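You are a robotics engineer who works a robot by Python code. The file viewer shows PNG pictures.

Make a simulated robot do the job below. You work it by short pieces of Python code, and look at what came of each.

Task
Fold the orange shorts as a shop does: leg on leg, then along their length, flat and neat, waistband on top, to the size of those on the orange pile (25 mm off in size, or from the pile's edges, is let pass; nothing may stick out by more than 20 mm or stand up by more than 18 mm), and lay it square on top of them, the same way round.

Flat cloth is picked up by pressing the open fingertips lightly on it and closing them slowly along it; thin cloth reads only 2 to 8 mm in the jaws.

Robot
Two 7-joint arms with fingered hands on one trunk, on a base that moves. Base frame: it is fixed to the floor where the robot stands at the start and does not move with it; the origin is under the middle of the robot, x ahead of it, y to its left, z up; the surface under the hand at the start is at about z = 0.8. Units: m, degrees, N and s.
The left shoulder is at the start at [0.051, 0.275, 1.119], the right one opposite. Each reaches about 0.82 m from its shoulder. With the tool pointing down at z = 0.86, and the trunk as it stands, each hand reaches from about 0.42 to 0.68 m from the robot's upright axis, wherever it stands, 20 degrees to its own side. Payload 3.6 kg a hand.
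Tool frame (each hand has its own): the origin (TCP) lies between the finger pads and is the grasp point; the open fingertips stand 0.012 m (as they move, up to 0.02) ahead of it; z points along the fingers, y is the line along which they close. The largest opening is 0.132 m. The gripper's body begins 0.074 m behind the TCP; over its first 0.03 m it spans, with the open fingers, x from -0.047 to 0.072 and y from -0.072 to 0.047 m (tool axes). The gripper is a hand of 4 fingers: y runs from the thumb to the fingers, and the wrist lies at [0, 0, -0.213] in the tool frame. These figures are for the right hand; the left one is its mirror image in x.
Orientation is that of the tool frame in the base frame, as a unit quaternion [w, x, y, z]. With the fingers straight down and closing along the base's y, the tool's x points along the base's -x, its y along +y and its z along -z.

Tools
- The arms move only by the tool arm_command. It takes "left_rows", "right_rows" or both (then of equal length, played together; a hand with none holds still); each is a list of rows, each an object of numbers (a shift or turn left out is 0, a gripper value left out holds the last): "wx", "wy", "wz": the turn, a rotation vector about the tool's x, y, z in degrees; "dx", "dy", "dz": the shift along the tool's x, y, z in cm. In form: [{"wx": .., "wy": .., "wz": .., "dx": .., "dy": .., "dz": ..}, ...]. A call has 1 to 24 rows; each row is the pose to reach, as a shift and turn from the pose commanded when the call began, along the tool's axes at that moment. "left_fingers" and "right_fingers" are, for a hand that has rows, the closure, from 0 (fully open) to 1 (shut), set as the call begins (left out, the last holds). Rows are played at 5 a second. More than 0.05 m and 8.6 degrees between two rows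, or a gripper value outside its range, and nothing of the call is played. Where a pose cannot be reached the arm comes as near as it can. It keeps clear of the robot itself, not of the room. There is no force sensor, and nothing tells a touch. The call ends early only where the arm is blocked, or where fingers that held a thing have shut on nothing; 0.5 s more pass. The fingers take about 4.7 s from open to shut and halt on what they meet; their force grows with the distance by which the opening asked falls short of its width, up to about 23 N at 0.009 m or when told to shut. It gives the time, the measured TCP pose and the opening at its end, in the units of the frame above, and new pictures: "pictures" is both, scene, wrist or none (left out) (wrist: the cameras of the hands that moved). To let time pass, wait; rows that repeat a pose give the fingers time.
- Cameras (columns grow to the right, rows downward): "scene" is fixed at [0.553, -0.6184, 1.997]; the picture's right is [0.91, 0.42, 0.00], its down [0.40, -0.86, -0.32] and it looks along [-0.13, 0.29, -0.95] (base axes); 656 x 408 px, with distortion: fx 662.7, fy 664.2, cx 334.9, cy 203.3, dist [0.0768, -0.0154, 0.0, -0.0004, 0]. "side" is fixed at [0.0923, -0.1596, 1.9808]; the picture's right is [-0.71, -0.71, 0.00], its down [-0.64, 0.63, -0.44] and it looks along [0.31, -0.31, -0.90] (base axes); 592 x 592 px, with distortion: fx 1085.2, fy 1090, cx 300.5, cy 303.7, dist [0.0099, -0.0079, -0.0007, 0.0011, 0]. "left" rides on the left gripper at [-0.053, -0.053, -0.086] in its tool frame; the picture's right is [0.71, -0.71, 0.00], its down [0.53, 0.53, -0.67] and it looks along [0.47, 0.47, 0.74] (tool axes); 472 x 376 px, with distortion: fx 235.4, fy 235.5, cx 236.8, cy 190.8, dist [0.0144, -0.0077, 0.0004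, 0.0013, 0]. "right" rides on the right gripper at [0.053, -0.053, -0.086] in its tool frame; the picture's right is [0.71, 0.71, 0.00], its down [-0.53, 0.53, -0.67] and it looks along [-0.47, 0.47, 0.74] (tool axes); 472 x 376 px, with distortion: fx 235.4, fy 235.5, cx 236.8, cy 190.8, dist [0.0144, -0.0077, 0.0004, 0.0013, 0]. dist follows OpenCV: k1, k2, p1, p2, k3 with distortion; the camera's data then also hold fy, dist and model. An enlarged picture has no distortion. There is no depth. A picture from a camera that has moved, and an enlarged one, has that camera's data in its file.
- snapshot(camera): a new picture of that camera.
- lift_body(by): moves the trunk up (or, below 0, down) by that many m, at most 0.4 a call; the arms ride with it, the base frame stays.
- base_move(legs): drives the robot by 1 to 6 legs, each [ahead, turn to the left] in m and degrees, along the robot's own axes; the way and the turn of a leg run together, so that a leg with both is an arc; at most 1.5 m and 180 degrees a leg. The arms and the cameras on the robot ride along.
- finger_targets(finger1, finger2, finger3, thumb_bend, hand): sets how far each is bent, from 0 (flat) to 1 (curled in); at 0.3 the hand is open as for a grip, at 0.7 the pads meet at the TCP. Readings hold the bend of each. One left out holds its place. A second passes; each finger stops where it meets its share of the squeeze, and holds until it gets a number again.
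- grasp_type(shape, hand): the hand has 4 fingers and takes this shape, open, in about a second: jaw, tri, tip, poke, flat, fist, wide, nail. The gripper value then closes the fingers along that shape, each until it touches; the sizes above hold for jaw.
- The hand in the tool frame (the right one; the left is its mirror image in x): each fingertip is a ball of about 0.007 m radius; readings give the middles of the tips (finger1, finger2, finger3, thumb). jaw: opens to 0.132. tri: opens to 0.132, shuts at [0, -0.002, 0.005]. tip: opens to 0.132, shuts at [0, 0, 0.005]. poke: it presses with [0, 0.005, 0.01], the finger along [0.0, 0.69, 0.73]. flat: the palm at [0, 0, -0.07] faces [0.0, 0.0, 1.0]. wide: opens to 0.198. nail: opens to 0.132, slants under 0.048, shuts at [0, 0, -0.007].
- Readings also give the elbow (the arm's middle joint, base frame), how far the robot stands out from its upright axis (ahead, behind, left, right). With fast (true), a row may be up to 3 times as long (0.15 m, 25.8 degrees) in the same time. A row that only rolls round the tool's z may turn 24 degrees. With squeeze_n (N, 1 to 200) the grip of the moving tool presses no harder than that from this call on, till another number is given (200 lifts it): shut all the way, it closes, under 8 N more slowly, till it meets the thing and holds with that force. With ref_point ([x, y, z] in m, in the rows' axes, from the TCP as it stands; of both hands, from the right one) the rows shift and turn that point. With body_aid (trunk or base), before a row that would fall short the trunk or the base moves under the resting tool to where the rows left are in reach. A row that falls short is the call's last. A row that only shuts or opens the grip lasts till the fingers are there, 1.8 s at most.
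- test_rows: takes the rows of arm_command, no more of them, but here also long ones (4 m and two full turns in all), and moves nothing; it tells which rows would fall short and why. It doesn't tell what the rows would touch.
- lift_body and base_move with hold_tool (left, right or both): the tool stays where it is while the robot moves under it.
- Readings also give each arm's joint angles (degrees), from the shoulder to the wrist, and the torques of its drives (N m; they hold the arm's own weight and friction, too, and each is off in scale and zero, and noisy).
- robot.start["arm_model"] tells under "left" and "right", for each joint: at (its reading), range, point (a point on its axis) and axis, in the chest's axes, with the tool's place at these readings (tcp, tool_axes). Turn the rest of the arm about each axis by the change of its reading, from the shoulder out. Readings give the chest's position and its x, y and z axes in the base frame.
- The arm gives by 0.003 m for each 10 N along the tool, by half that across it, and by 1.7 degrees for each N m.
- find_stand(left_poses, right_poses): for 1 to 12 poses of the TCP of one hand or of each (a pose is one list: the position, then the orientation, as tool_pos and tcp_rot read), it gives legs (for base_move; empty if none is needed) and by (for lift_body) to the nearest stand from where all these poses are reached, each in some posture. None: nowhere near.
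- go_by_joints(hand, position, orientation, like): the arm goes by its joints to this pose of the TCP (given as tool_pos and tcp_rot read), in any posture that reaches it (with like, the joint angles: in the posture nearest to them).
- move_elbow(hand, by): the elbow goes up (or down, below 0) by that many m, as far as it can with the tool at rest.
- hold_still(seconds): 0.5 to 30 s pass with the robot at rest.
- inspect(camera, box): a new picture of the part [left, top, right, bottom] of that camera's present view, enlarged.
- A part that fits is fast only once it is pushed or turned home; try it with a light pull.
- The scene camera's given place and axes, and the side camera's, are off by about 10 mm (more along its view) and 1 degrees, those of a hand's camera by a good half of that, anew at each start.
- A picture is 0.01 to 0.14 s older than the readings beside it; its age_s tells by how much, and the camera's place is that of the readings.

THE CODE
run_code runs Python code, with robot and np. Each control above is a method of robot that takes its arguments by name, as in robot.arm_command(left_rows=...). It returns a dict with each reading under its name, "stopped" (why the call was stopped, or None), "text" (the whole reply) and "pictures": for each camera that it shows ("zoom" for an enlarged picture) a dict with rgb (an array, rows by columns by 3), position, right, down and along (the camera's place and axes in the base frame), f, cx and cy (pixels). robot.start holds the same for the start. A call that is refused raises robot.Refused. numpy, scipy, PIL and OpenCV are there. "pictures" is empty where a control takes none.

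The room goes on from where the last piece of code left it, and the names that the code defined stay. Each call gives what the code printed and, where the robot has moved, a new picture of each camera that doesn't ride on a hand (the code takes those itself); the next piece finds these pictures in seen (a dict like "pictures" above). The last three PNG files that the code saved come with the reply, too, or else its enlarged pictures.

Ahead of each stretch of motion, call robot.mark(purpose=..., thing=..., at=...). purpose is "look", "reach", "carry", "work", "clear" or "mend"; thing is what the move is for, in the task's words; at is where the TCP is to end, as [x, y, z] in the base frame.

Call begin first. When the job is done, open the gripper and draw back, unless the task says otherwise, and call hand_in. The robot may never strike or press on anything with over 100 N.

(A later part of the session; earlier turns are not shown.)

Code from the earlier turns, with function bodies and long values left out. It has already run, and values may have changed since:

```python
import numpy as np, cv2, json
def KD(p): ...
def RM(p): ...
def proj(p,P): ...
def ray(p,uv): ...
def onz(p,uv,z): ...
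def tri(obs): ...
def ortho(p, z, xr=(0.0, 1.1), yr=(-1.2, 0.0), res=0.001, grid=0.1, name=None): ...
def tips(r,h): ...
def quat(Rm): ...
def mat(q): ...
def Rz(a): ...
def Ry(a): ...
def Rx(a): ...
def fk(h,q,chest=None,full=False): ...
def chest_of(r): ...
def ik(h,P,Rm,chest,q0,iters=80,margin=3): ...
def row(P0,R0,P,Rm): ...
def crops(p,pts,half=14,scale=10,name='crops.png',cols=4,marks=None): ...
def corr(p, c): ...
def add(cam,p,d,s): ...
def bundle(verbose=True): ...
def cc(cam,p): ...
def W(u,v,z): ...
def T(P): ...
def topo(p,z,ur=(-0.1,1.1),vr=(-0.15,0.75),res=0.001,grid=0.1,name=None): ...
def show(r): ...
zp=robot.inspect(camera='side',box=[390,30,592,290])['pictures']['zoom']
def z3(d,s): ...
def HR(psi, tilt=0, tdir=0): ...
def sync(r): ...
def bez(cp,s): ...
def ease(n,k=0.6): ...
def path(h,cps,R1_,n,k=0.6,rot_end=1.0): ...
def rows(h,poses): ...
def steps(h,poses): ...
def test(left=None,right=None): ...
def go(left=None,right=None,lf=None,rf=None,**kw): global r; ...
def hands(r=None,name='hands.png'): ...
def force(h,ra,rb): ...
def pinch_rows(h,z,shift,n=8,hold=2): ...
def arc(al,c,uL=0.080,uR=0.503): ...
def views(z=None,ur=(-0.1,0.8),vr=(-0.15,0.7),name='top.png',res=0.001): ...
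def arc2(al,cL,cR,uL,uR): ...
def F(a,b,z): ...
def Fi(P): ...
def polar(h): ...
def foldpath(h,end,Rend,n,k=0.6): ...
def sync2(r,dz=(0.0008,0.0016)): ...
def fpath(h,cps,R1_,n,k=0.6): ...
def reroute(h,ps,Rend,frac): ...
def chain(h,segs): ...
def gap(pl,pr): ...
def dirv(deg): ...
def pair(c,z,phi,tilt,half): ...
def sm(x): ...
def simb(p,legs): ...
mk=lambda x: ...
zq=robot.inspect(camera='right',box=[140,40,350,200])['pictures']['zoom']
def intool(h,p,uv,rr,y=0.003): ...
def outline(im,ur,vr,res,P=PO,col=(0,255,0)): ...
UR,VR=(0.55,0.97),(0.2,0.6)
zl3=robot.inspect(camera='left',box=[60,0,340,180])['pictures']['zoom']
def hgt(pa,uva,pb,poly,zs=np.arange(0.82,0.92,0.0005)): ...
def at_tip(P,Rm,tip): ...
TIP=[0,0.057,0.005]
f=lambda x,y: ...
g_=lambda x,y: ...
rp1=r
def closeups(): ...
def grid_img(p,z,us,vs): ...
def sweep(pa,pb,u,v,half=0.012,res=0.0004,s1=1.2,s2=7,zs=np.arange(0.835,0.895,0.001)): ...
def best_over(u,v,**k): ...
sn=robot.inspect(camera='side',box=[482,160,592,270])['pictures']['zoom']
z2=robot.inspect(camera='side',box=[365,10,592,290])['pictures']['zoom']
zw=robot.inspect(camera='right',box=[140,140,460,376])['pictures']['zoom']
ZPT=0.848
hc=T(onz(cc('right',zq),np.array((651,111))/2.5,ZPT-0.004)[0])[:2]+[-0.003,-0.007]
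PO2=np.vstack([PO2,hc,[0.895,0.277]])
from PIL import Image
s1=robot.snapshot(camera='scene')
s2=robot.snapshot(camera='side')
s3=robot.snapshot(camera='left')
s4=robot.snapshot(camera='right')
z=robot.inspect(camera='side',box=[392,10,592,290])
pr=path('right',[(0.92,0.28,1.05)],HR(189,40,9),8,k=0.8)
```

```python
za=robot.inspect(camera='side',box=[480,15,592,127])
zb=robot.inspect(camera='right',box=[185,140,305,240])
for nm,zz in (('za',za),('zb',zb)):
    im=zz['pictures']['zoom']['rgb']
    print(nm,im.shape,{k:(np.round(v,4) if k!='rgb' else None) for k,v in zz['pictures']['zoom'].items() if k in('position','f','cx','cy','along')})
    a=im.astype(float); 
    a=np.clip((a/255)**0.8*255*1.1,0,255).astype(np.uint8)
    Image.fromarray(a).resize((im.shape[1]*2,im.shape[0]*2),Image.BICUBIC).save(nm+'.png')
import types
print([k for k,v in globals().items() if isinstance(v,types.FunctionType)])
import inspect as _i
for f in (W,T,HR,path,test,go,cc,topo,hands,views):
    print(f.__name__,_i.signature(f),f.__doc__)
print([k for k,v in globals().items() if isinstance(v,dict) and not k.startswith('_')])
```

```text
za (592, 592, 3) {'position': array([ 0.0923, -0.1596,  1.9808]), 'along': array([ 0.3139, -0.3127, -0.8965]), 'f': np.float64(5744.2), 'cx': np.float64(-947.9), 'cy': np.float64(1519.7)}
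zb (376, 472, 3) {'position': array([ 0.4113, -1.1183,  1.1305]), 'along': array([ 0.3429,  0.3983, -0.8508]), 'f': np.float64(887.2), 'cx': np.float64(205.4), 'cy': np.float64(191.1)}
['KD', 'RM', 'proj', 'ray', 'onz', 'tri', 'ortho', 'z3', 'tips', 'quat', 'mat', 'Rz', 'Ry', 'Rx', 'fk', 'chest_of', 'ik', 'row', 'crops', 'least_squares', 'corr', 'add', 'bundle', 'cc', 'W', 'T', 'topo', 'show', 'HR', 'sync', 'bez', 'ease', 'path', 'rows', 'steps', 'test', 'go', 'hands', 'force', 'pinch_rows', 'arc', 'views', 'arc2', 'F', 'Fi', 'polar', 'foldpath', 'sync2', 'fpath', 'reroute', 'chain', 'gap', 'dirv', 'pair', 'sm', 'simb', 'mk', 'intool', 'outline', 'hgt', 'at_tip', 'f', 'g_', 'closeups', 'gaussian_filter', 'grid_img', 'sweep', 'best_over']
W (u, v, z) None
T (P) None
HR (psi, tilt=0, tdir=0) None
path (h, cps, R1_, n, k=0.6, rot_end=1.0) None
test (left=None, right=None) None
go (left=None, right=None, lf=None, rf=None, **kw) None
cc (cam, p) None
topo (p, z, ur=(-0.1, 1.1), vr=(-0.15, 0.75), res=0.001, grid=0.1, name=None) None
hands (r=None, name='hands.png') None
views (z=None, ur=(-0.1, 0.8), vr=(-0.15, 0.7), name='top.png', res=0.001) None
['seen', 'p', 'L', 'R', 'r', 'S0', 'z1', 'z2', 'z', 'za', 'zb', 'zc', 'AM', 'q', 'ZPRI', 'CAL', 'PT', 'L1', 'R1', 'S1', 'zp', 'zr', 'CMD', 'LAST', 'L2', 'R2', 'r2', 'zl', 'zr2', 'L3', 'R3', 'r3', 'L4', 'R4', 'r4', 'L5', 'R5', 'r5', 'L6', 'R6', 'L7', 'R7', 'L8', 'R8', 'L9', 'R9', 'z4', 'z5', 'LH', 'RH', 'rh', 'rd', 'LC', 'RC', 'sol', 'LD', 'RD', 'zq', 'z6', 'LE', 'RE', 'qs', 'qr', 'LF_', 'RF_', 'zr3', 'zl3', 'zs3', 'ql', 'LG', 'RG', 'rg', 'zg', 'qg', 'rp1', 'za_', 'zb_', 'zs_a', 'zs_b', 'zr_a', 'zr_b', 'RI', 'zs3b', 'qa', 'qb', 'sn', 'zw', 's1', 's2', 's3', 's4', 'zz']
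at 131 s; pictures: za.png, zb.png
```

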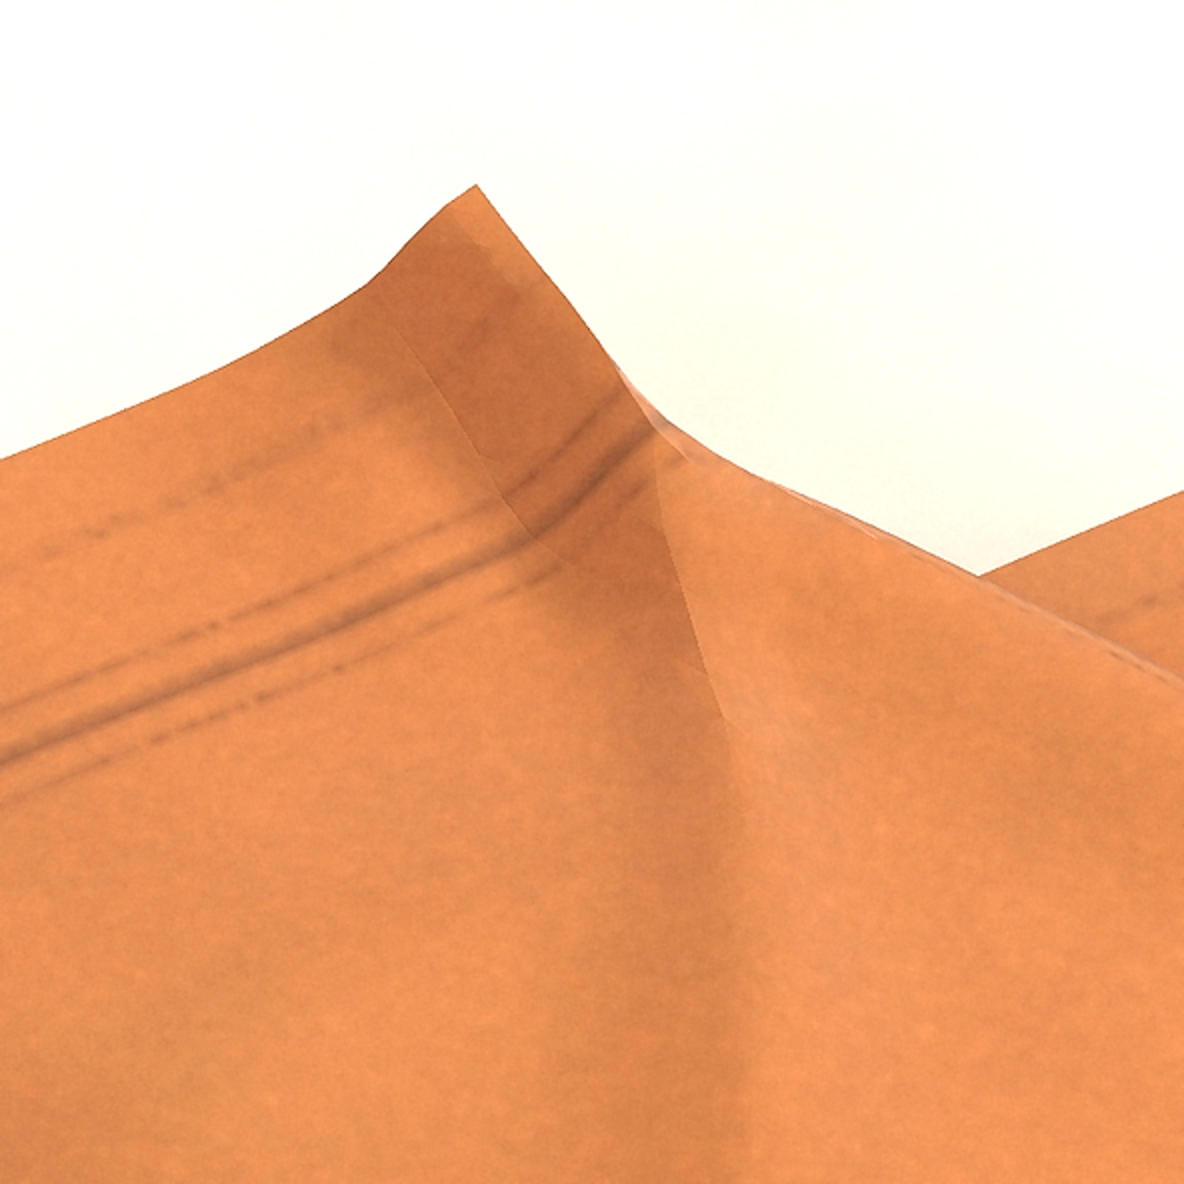

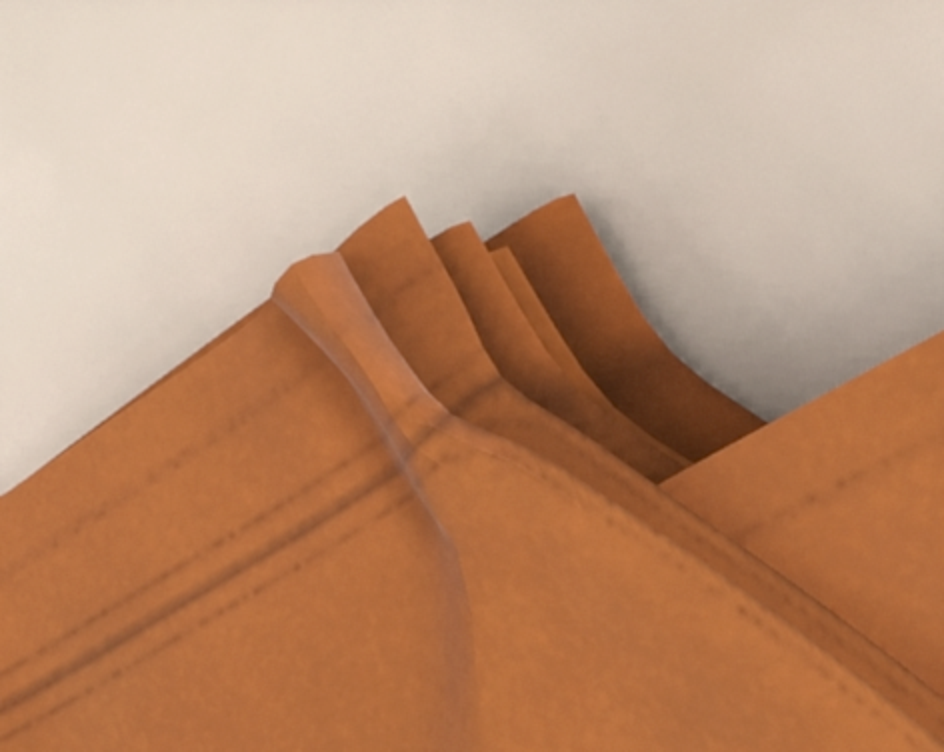

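```python
PA=cc('side',za['pictures']['zoom']); PB=cc('right',zb['pictures']['zoom'])
def t2(a,b,nm):
    P,e=tri([(PA,(np.array(a)+0.5)/2-0.5),(PB,(np.array(b)+0.5)/2-0.5)])
    print(nm,np.round(T(P),4),e)
    return P
try:
    t2((477,184),(337,251),'tip corner')
    t2((445,205),(295,263),'crest far edge')
    t2((365,288),(272,295),'slope base far edge')
    t2((662,424),(450,415),'seam outer end')
    t2((652,432),(412,455),'seam crest')
    t2((535,540),(395,468),'seam base')
    t2((722,716),(447,540),'ridge kink')
except Exception as ex:
    print('err',ex)
# epipolar overlay: for side points, draw heights in the right zoom
imb=cv2.resize(zb['pictures']['zoom']['rgb'],None,fx=3,fy=3,interpolation=cv2.INTER_CUBIC).copy()
imb=np.clip((imb/255.)**0.8*255*1.15,0,255).astype(np.uint8)
for a,col in (((477,184),(0,255,0)),((445,205),(0,255,255)),((365,288),(0,0,255)),((662,424),(255,255,0)),((535,540),(255,0,255)),((722,716),(255,255,255)),((0,765),(0,128,0))):
    for zq_ in np.arange(0.85,0.9001,0.005):
        P=onz(PA,(np.array(a)+0.5)/2-0.5,zq_)
        q_=np.ravel(proj(PB,P))*3+1
        cv2.circle(imb,(int(q_[0]),int(q_[1])),2 if abs(zq_*100-round(zq_*100))>0.1 else 4,col,-1)
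        if abs(zq_*100-round(zq_*100))<0.1: cv2.putText(imb,'%d'%round(zq_*100),(int(q_[0])+5,int(q_[1])),cv2.FONT_HERSHEY_SIMPLEX,0.45,col,1)
Image.fromarray(imb).save('epi.png')
```

```text
tip corner [0.7678 0.5326 0.8758] [0.0006, 0.0006]
crest far edge [0.7614 0.5319 0.8781] [0.0014, 0.0014]
slope base far edge [0.7505 0.5299 0.871 ] [0.0024, 0.0024]
seam outer end [0.7747 0.4969 0.8708] [0.001, 0.001]
seam crest [0.769  0.4921 0.8779] [0.0014, 0.0014]
seam base [0.7564 0.4928 0.8632] [0.0021, 0.0021]
ridge kink [0.7645 0.4703 0.8615] [0.0099, 0.0099]
at 131 s; pictures: epi.png
```

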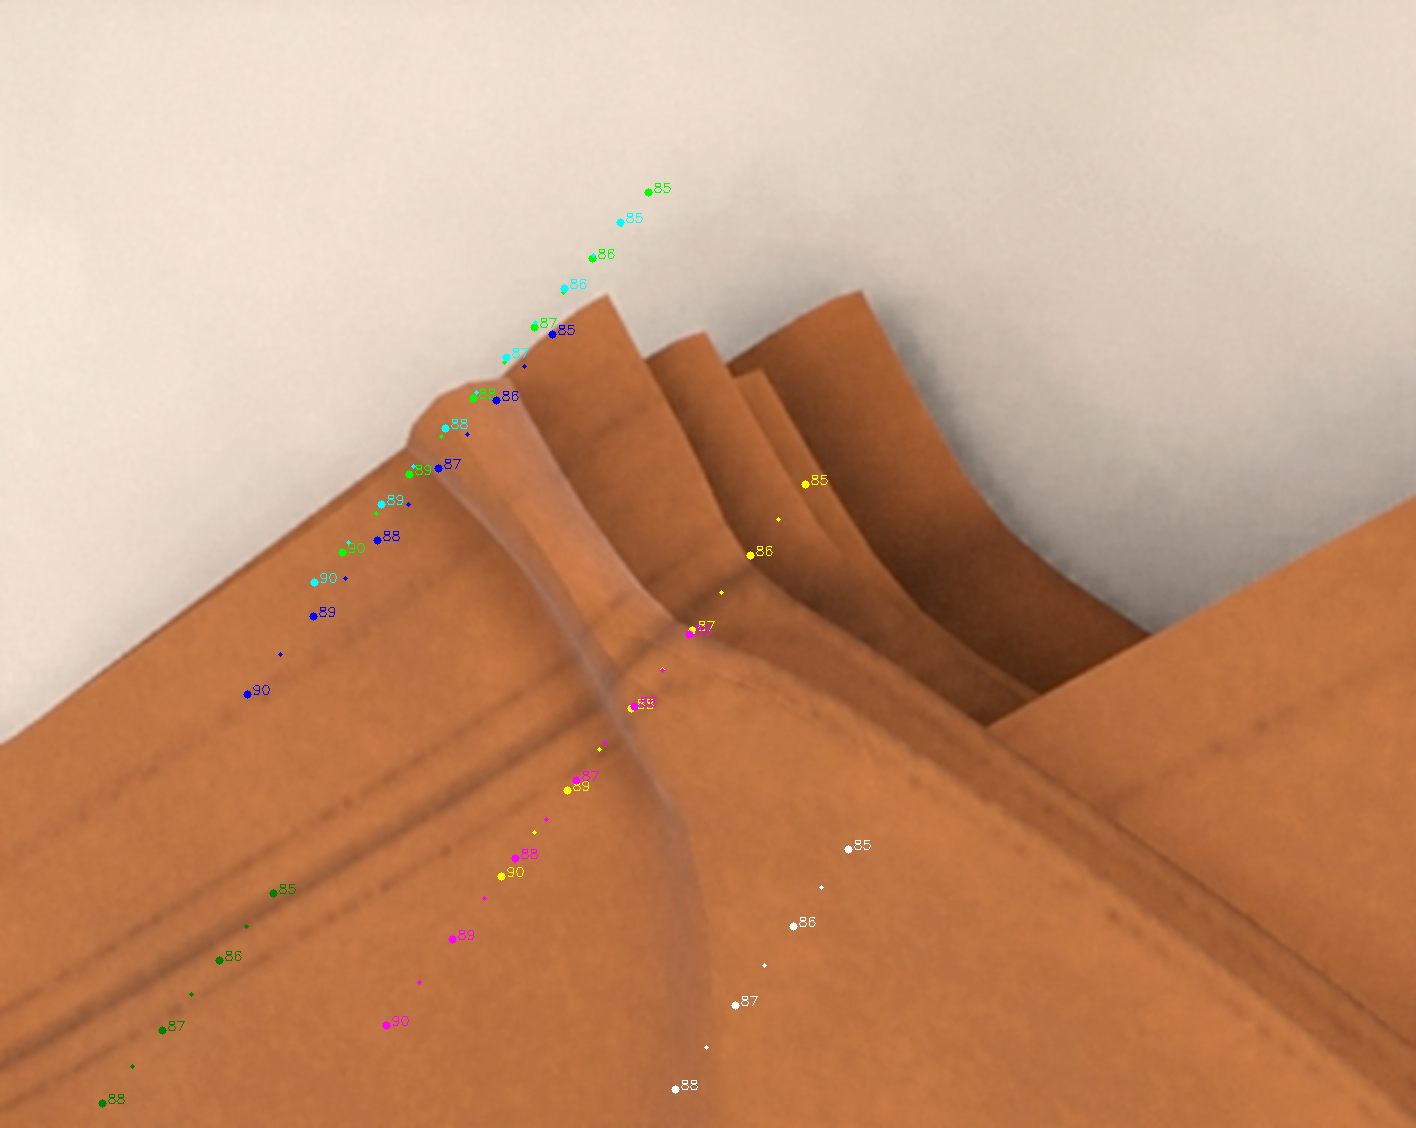

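```python
def getrgb(d):
    if 'rgb' in d: return [d['rgb']]
    if 'pictures' in d: return [v['rgb'] for v in d['pictures'].values()]
    return []
names=['z4','z5','LH','RH','LC','RC','LD','RD','zq','z6','LE','RE','LF_','RF_','zr3','zl3','zs3','LG','RG','zg','za_','zb_','zs_a','zs_b','zr_a','zr_b','RI','zs3b','sn','zw']
tiles=[]
for n_ in names:
    for im in getrgb(globals()[n_]):
        h_,w_=im.shape[:2]; sc=min(470/w_,376/h_)
        t_=np.zeros((376,472,3),np.uint8); r_=cv2.resize(im,None,fx=sc,fy=sc,interpolation=cv2.INTER_AREA); t_[:r_.shape[0],:r_.shape[1]]=r_[:376,:472]
        cv2.putText(t_,n_,(5,25),cv2.FONT_HERSHEY_SIMPLEX,0.9,(255,0,0),2); tiles.append(t_)
print(len(tiles))
while len(tiles)%12: tiles.append(np.zeros((376,472,3),np.uint8))
for j in range(min(3,len(tiles)//12)):
    tt=tiles[j*12:(j+1)*12]
    Image.fromarray(np.vstack([np.hstack(tt[i*4:(i+1)*4]) for i in range(3)])).save('hist%d.png'%j)
```

```text
30
at 131 s; pictures: hist0.png, hist1.png, hist2.png
```

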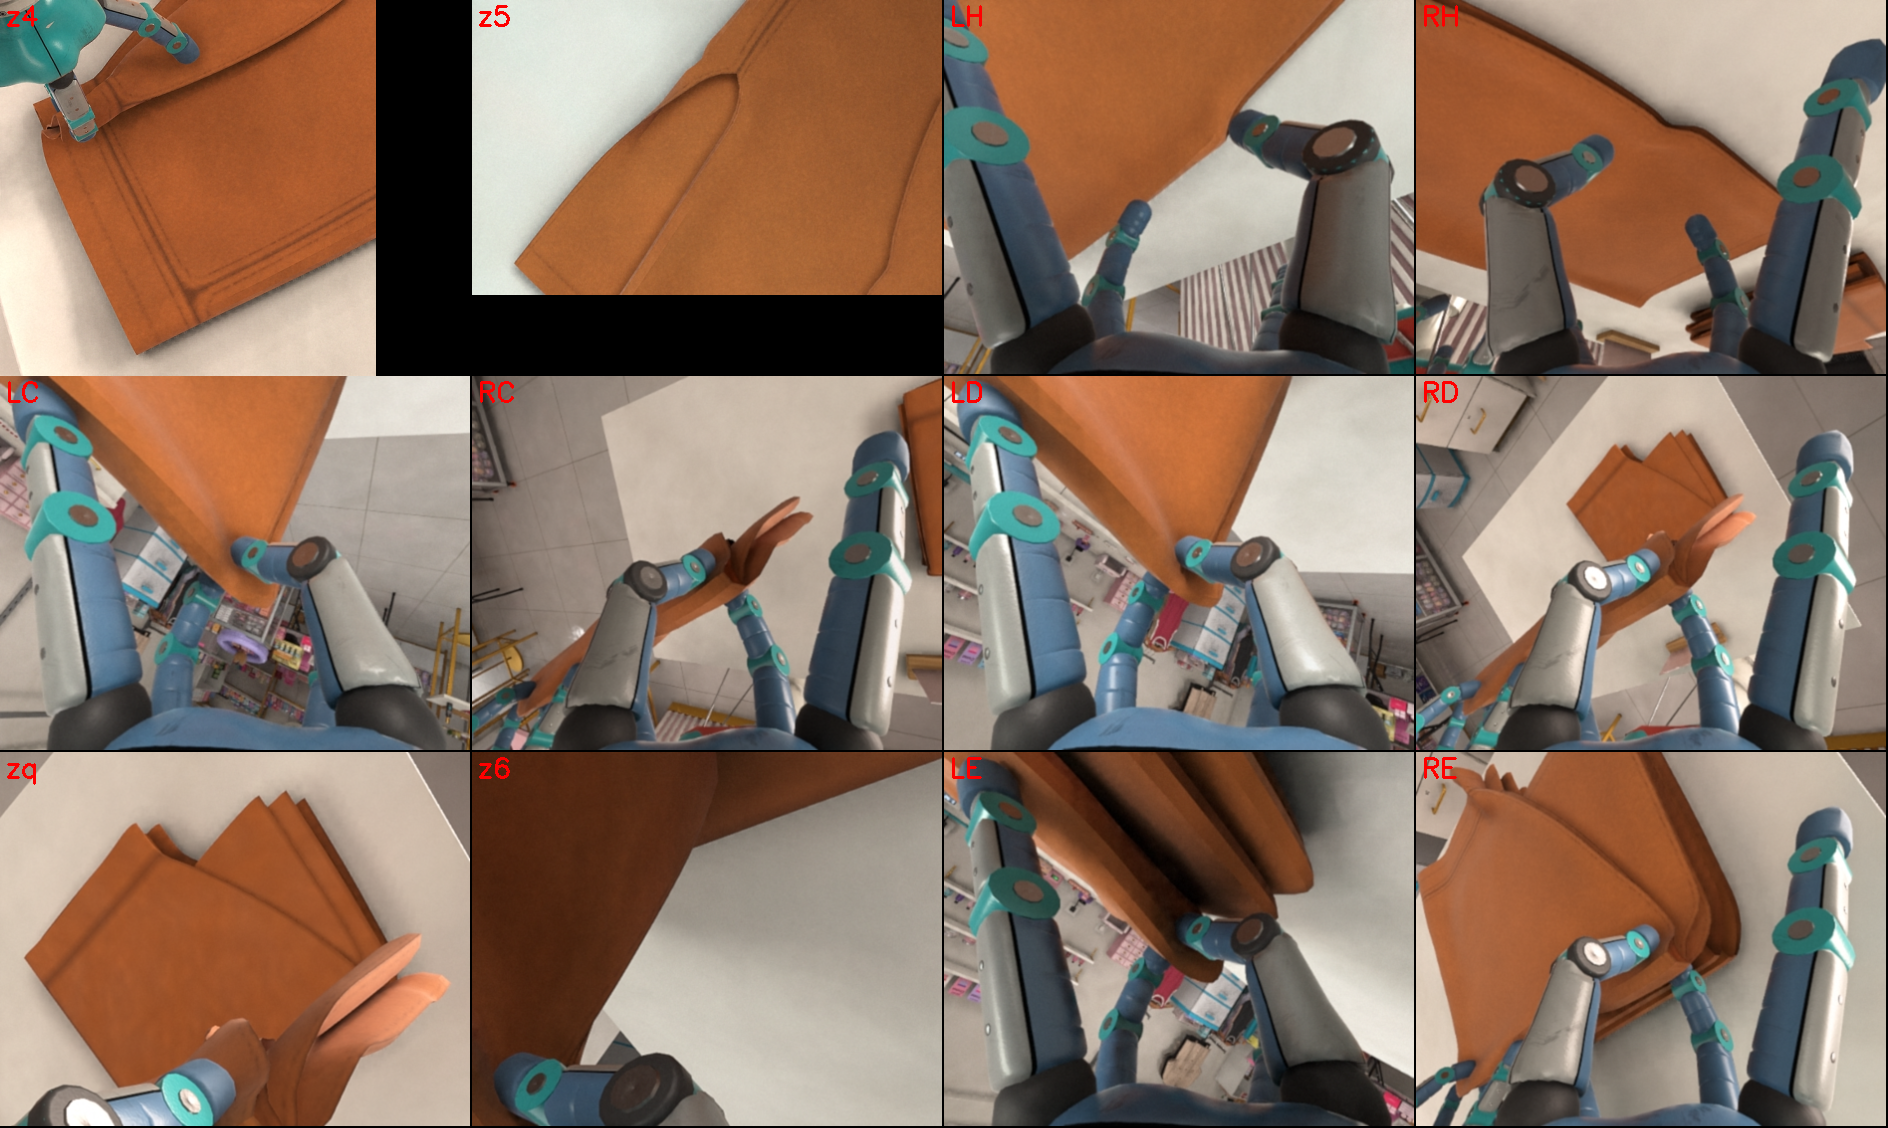

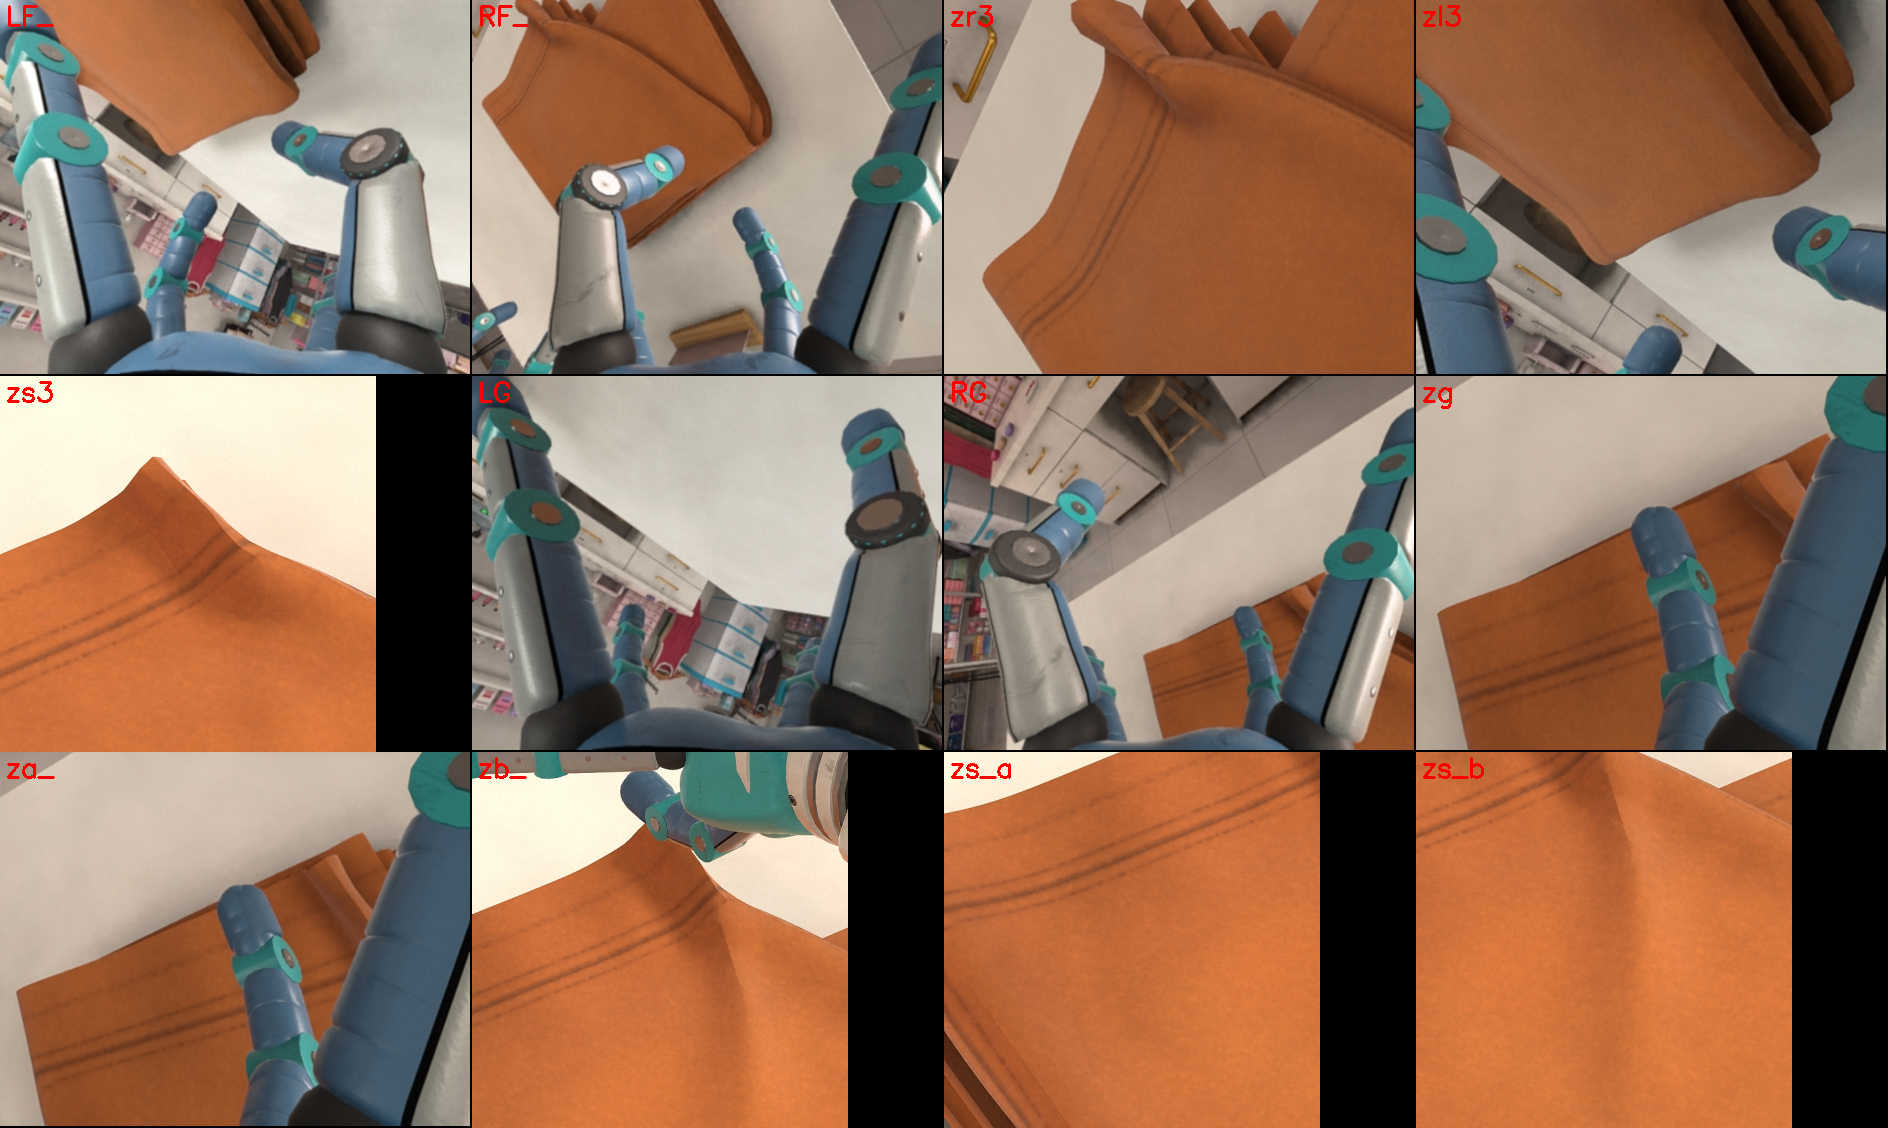

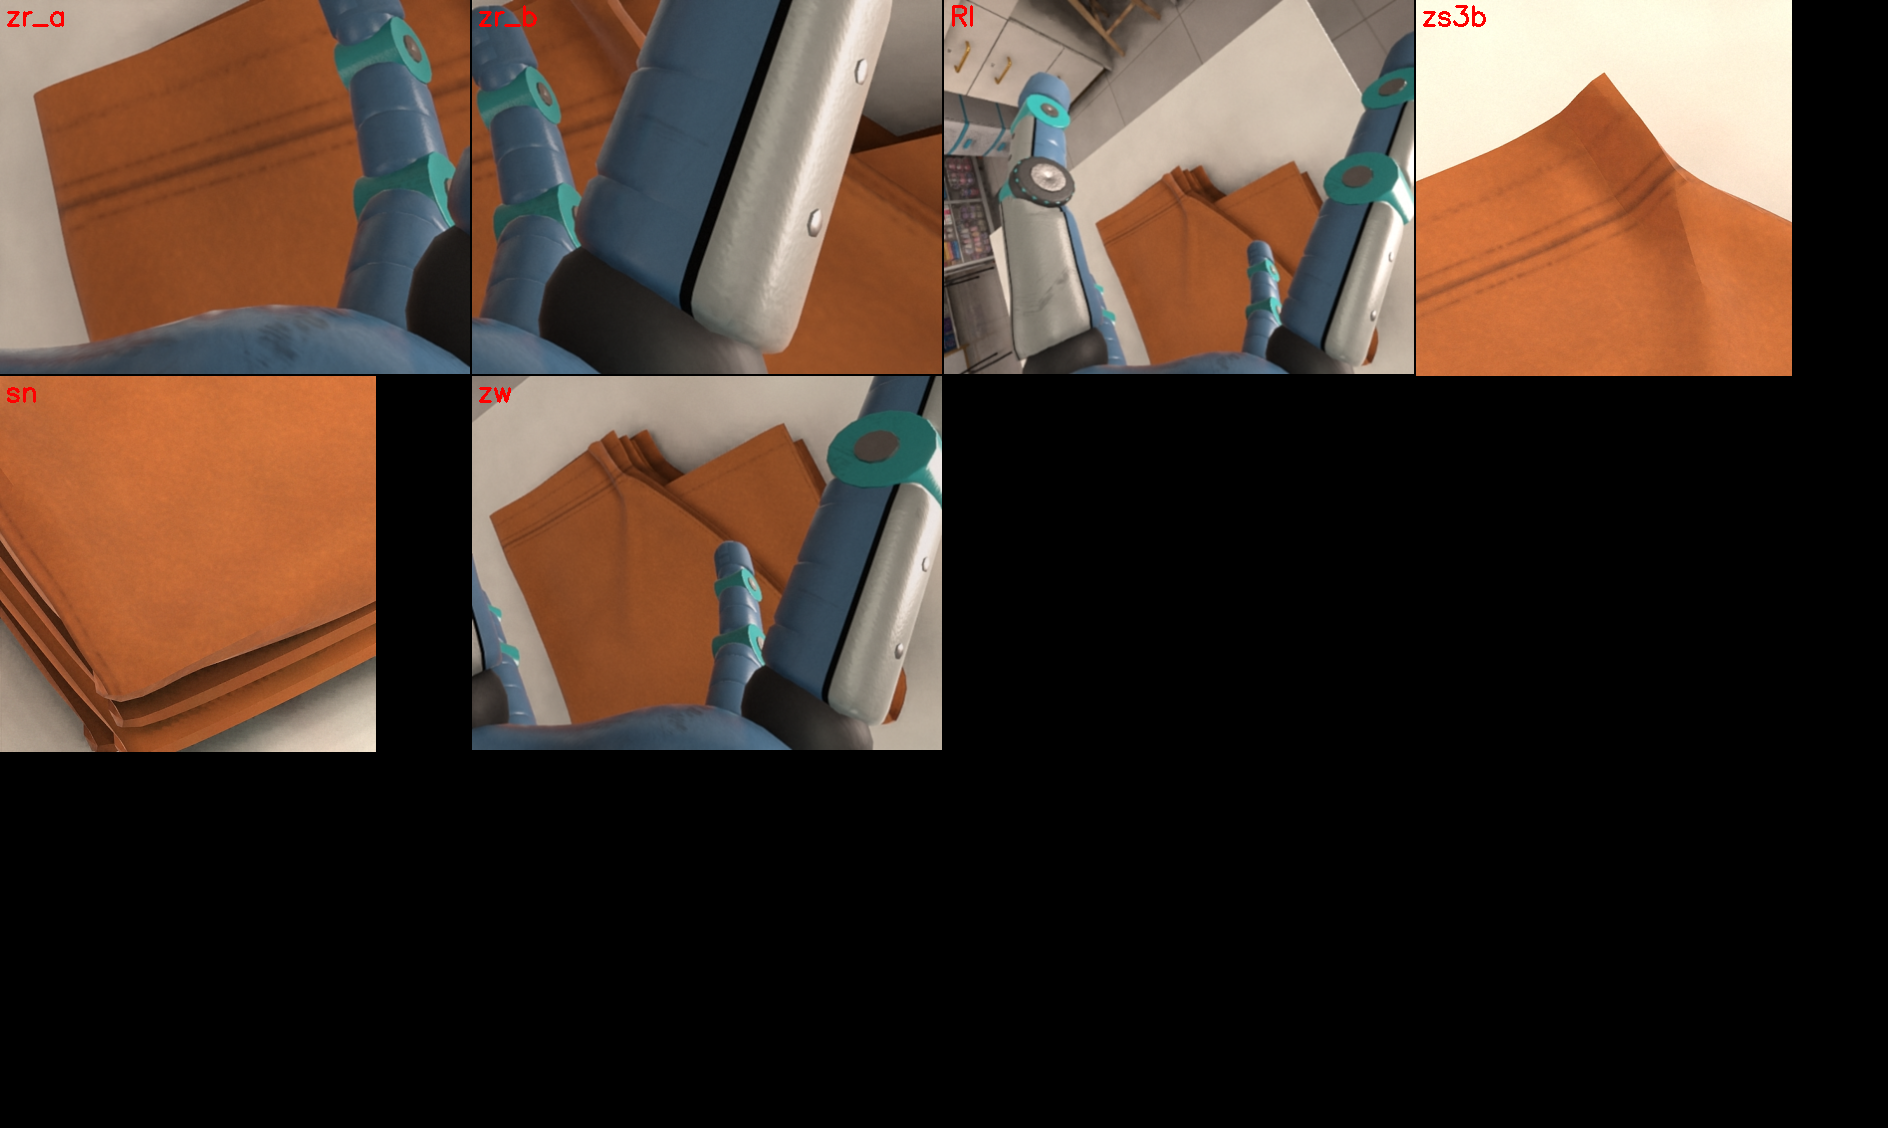

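```python
def big(n_,sc=2,g=0.75):
    im=getrgb(globals()[n_])[0]
    a=np.clip((im/255.)**g*255*1.05,0,255).astype(np.uint8)
    return cv2.resize(a,None,fx=sc,fy=sc,interpolation=cv2.INTER_CUBIC)
Image.fromarray(big('z4',3)[200:1000,0:900]).save('h_a.png')
Image.fromarray(big('zr3',3)).save('h_b.png')
a_=big('za_',3); b_=big('zg',3)
Image.fromarray(np.hstack([a_[100:800,700:1416],b_[100:800,700:1416]])).save('h_c.png')
```

```text
at 131 s; pictures: h_a.png, h_b.png, h_c.png
```

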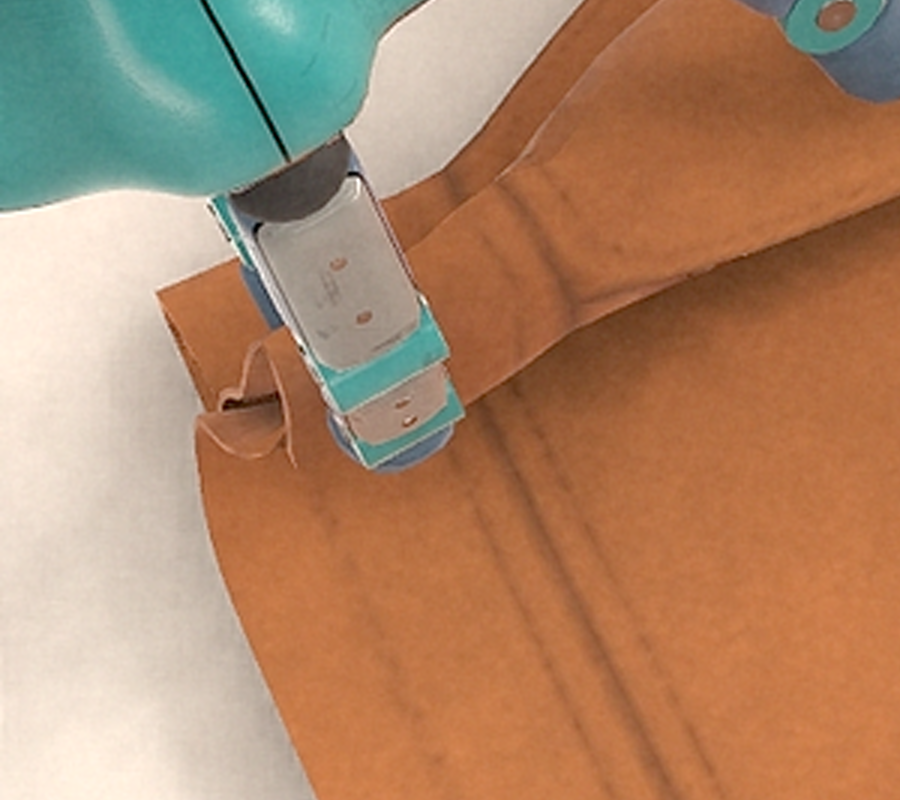

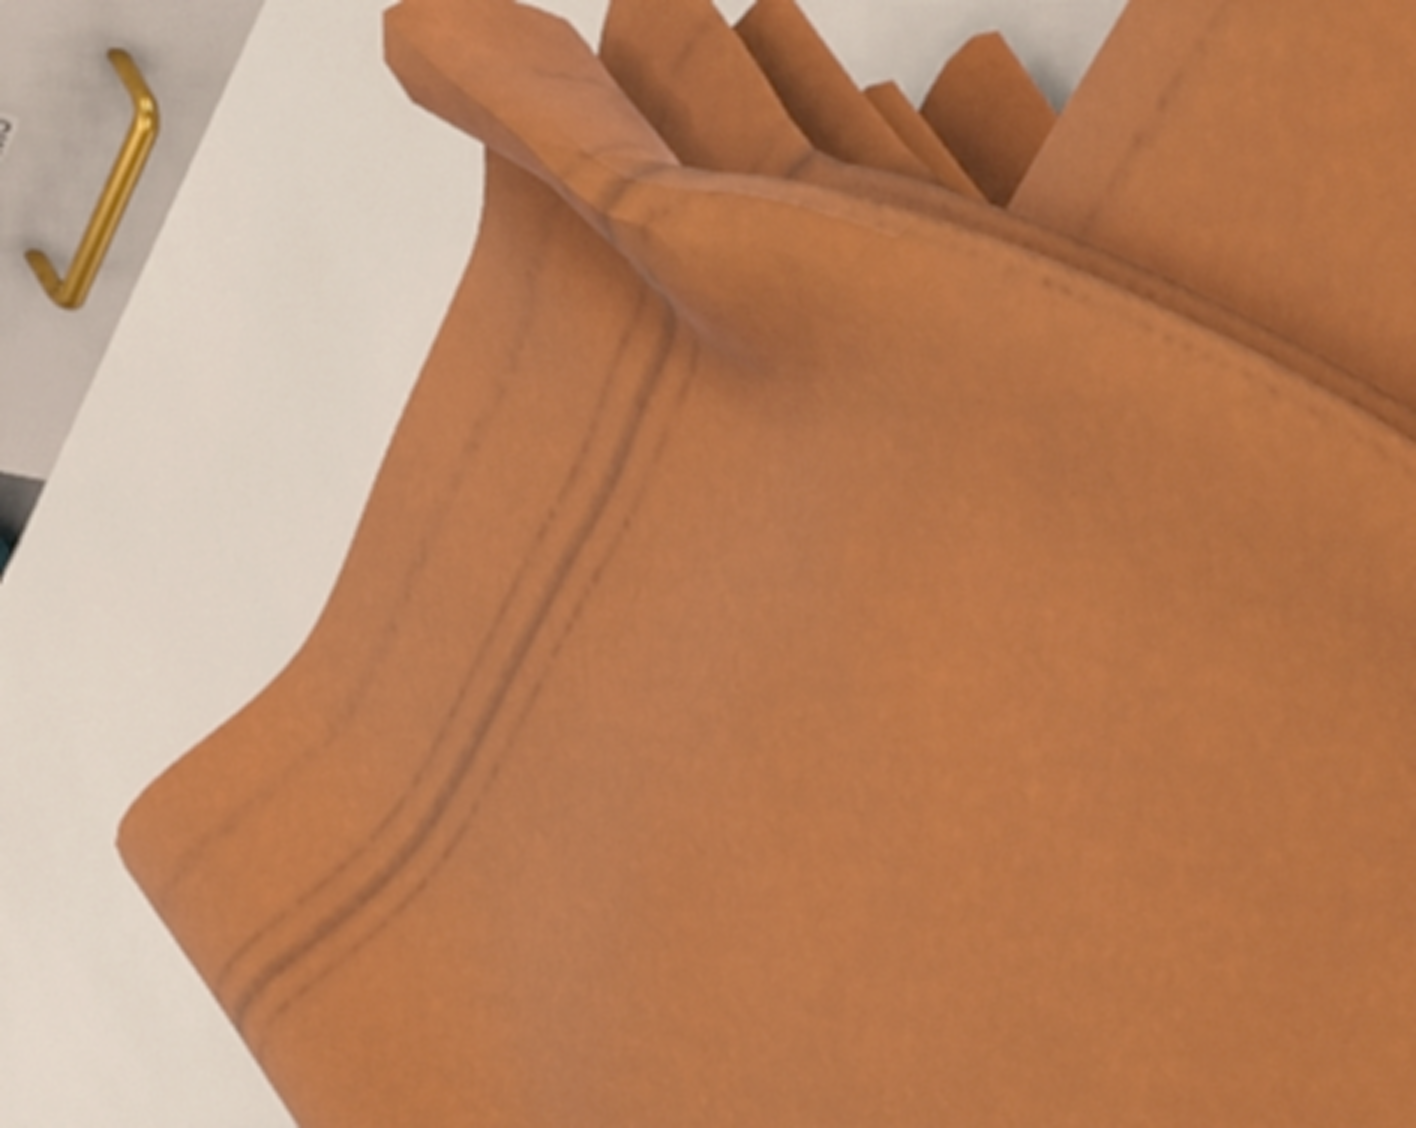

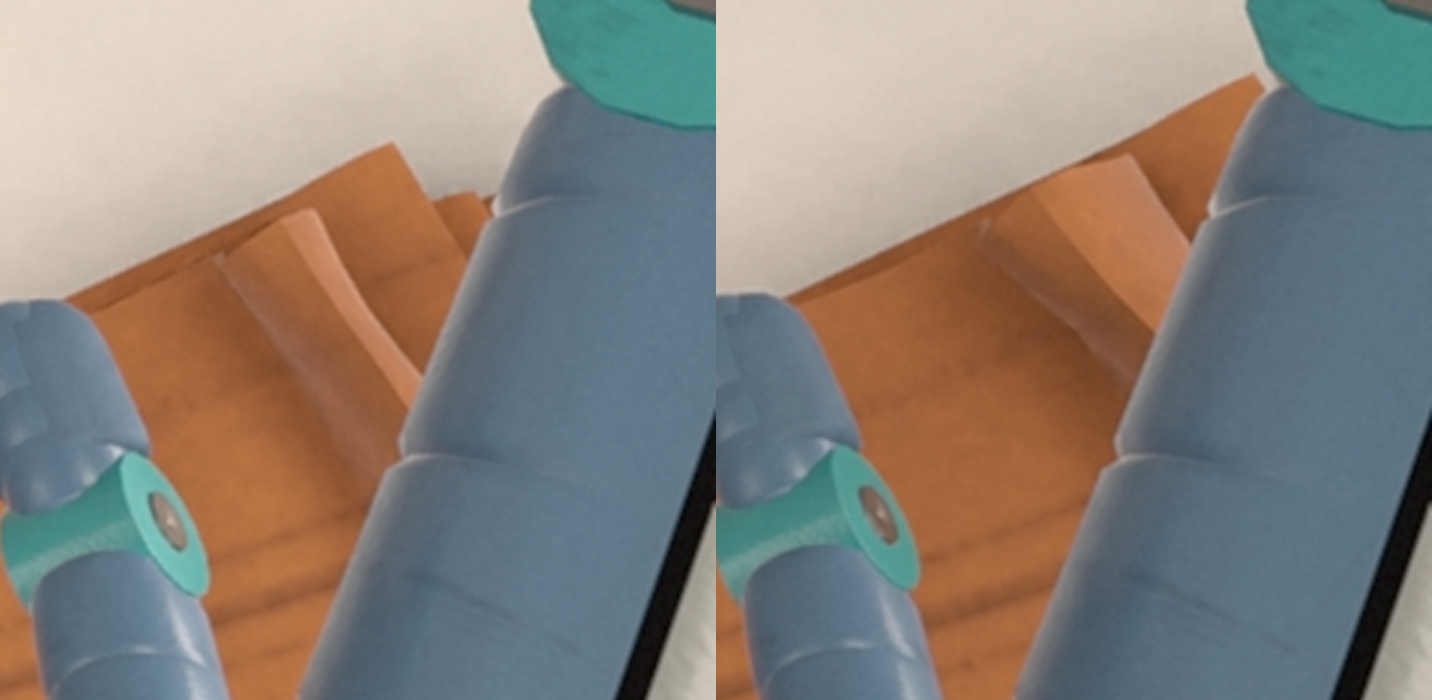

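```python
ks=[k for k in globals().keys() if not k.startswith('_')]
i0=ks.index('LG') if 'LG' in ks else len(ks)-120
for k in ks[i0-25:]:
    v=globals()[k]
    if isinstance(v,np.ndarray) and v.size<=12: print(k,np.round(v,4).tolist())
    elif isinstance(v,(int,float,np.floating)): print(k,round(float(v),4))
    elif isinstance(v,(list,tuple)) and len(v)>0:
        try:
            if isinstance(v[0],tuple) and isinstance(v[0][0],np.ndarray) and v[0][0].shape==(3,):
                print(k,'path',[np.round(T(a[0]),3).tolist() for a in v], 'tip2 end',np.round(T(v[-1][0]+v[-1][1]@np.array([0,0.073,0.005])),4))
            else: print(k,type(v).__name__,len(v),str(v)[:200])
        except Exception as ex: print(k,'?',len(v))
    else: print(k,type(v).__name__)
print(rp1['text'][:2500] if 'text' in rp1 else rp1.keys())
```

```text
PO ndarray
outline function
UR tuple 2 (0.55, 0.97)
VR tuple 2 (0.2, 0.6)
cF [0.757, 0.281]
KP2 ndarray
f2 PchipInterpolator
tt list 12 [array([[[195, 179, 164],
        [190, 175, 160],
        [189, 174, 158],
        ...,
        [106,  54,  27],
        [  0,   0,   0],
        [  0,   0,   0]],

       [[191, 176, 160],
        [
LF_ dict
RF_ dict
zr3 dict
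zl3 dict
zs3 dict
a0 ndarray
a1 ndarray
hgt function
ql dict
seam ndarray
edge ndarray
at_tip function
TIP list 3 [0, 0.057, 0.005]
RP [[-0.2453, -0.4401, 0.8638], [-0.9694, 0.1114, -0.2186], [0.0, -0.891, -0.454]]
goal tuple 2 (array([ 0.57299219, -0.97192059,  0.95805732]), array([[-2.45307386e-01, -4.40118979e-01,  8.63782132e-01],
       [-9.69445350e-01,  1.11367223e-01, -2.18570481e-01],
       [ 1.09664736e-16, -8.910
g [0.7186, 0.5412, 0.9581]
low path [[0.732, 0.541, 0.923], [0.772, 0.543, 0.903]] tip2 end [0.7761 0.5148 0.8357]
LG dict
RG dict
rg dict
zg dict
qg dict
f function
seamG list 6 [(43.7, 324.5), (119.7, 301.7), (199.7, 275.7), (243.7, 261.7), (303.7, 241.7), (345.7, 228.5)]
g_ function
cps list 2 [array([0.76064879, 0.54215868, 0.94305732]), array([0.73664879, 0.54115868, 0.96805732])]
rp1 dict
closeups function
za_ dict
zb_ dict
gaussian_filter function
grid_img function
sweep function
zs_a dict
zs_b dict
zr_a dict
zr_b dict
u 0.69
b2 list 6 [(0.2, 0.845, np.float64(0.0), np.float64(-2.0)), (0.2, 0.846, np.float64(1.2000000000000002), np.float64(-1.2000000000000002)), (0.2, 0.844, np.float64(-0.8), np.float64(-2.8000000000000003)), (0.2, 
RI dict
zs3b dict
rz list 4 [{'position': array([ 0.4113, -1.1183,  1.1305]), 'right': array([-0.6339, -0.5702, -0.5225]), 'down': array([-0.6932,  0.7186,  0.0569]), 'along': array([ 0.3429,  0.3983, -0.8508]), 'f': 1107.6, 'cx
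sz list 4 [{'position': array([ 0.0923, -0.1596,  1.9808]), 'right': array([-0.7058, -0.7085,  0.    ]), 'down': array([-0.6351,  0.6327, -0.4431]), 'along': array([ 0.3139, -0.3127, -0.8965]), 'f': 5847.3, 'cx
best_over function
qa dict
qb dict
poly list 4 [(110.9, 137.7), (123.7, 118.5), (139.7, 111.7), (150.9, 110.5)]
sn dict
m 0.68
zw dict
ZPT 0.848
PO2 ndarray
hc [0.887, 0.4735]
s1 dict
s2 dict
s3 dict
s4 dict
zz dict
types module
dis module
f_ function
PA dict
PB dict
t2 function
imb ndarray
col tuple 3 (0, 128, 0)
zq_ 0.9
q_ [-23.7331, 1259.1965]
getrgb function
names list 30 ['z4', 'z5', 'LH', 'RH', 'LC', 'RC', 'LD', 'RD', 'zq', 'z6', 'LE', 'RE', 'LF_', 'RF_', 'zr3', 'zl3', 'zs3', 'LG', 'RG', 'zg', 'za_', 'zb_', 'zs_a', 'zs_b', 'zr_a', 'zr_b', 'RI', 'zs3b', 'sn', 'zw']
tiles list 36 [array([[[140, 120, 110],
        [141, 120, 108],
        [144, 124, 111],
        ...,
        [  0,   0,   0],
        [  0,   0,   0],
        [  0,   0,   0]],

       [[141, 119, 108],
        [
n_ str
h_ 376.0
w_ 472.0
t_ ndarray
r_ ndarray
j 2.0
big function
time_s: 126.5
left_tool_pos: [0.4345, -0.5548, 0.9266]
left_tcp_rot: [0.254, 0.795, 0.524, 0.167]
left_gripper_width: 0.1318
left_shape: tip
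left_bend: [0.1, 0.3, 0.06, 0.3]
left_fingertips: [[-0.0912, 0.0001, -0.005], [0.0001, 0.0723, 0.0045], [0.0951, 0.0006, -0.0091], [0.0003, -0.0717, 0.0053]]
left_joint angles: [125.9, 73.2, -132.3, 144.0, -130.2, 58.4, -65.0]
left_joint torques: [7.82, -0.82, 3.82, -2.01, -0.32, 0.03, 0.05]
left_elbow: [0.3791, -0.288, 1.283]
right_tool_pos: [0.5566, -1.0099, 0.913]
right_tcp_rot: [0.321, -0.523, 0.673, -0.413]
right_gripper_width: 0.0971
right_shape: tip
right_bend: [0.05, 0.41, 0.06, 0.4]
right_fingertips: [[0.096, 0.0003, -0.0097], [0.0005, 0.0543, 0.0054], [-0.0936, -0.0004, -0.0078], [0.0002, -0.0572, 0.005]]
right_joint angles: [81.1, 21.8, -75.1, 53.8, -149.4, 33.7, 62.8]
right_joint torques: [17.02, 5.05, 3.41, 0.83, -0.17, 0.1, -0.06]
right_elbow: [0.091, -1.0122, 1.0569]
right joints allow a turn about the tool's z of: [140.0, -320.0]
trunk travel left (down, up): [-0.374, 0.302]
robot x, y, heading: [-0.0647, -0.5779, -31.7]
stands out: [0.8, 0.26, 0.55, 0.36]
chest position: [-0.0545, -0.5845, 1.0966]
chest axes: [[0.8493, -0.5254, -0.0504], [0.5261, 0.8504, -0.0001], [0.0429, -0.0265, 0.9987]]
at 131 s; pictures: none, as the robot has not moved
```

```python
RP=HR(189,63,9)
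print(np.round(RP,3))
dS=np.array([np.cos(np.radians(9)),np.sin(np.radians(9)),0])
tip0=np.array([0.733,0.517,0.863])
def tcp_for(tp): return W(*tp)-RP@np.array(TIP)
e0=T(tcp_for(tip0)); print('tcp start',np.round(e0,4))
cp=[e0+np.array([0.0,-0.01,0.095]),e0+np.array([-0.022,-0.003,0.012]),e0]
pr1=path('right',[tuple(c) for c in cp],RP,10,k=0.6,rot_end=0.8)
stroke=[(tcp_for(tip0+dS*s+np.array([0,0,-0.001*min(1,s/0.01)])),RP) for s in (0.006,0.012,0.018,0.024,0.030,0.035)]
pr=pr1+stroke
for P_,R_ in pr: print(np.round(T(P_),3),np.round(T(P_+R_@np.array(TIP)),3))
test(None,pr)
# reference pictures before the stroke
BOX=[392,10,592,210]
ref_side=robot.inspect(camera='side',box=BOX)['pictures']['zoom']
print('lower leg corner',[np.round(T(np.ravel(onz(PB,(202,98),z_))),3) for z_ in (0.85,0.855,0.86)])
```

```text
[[-0.245 -0.44   0.864]
 [-0.969  0.111 -0.219]
 [ 0.    -0.891 -0.454]]
tcp start [0.7296 0.5382 0.9161]
[0.849 0.475 1.028] [0.854 0.442 0.982]
[0.833 0.482 1.025] [0.838 0.45  0.978]
[0.813 0.491 1.019] [0.818 0.461 0.971]
[0.791 0.501 1.01 ] [0.795 0.472 0.961]
[0.768 0.511 0.998] [0.772 0.484 0.947]
[0.748 0.52  0.982] [0.752 0.496 0.93 ]
[0.733 0.527 0.963] [0.736 0.505 0.91 ]
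[0.724 0.533 0.943] [0.727 0.512 0.89 ]
[0.723 0.536 0.926] [0.726 0.515 0.872]
[0.73  0.538 0.916] [0.733 0.517 0.863]
[0.736 0.539 0.915] [0.739 0.518 0.862]
[0.742 0.54  0.915] [0.745 0.519 0.862]
[0.747 0.541 0.915] [0.751 0.52  0.862]
[0.753 0.542 0.915] [0.757 0.521 0.862]
[0.759 0.543 0.915] [0.763 0.522 0.862]
[0.764 0.544 0.915] [0.768 0.522 0.862]
right max step [0.027 2.415]
every row is in reach
right fingertips at the last pose, as now bent (base frame): [[0.526, -1.106, 0.922], [0.529, -1.008, 0.851], [0.573, -0.921, 0.921], [0.594, -1.024, 0.98]]
lower leg corner [array([0.771, 0.542, 0.85 ]), array([0.774, 0.541, 0.855]), array([0.776, 0.539, 0.86 ])]
at 131 s; pictures: scene, side, 246_zoom.png
```

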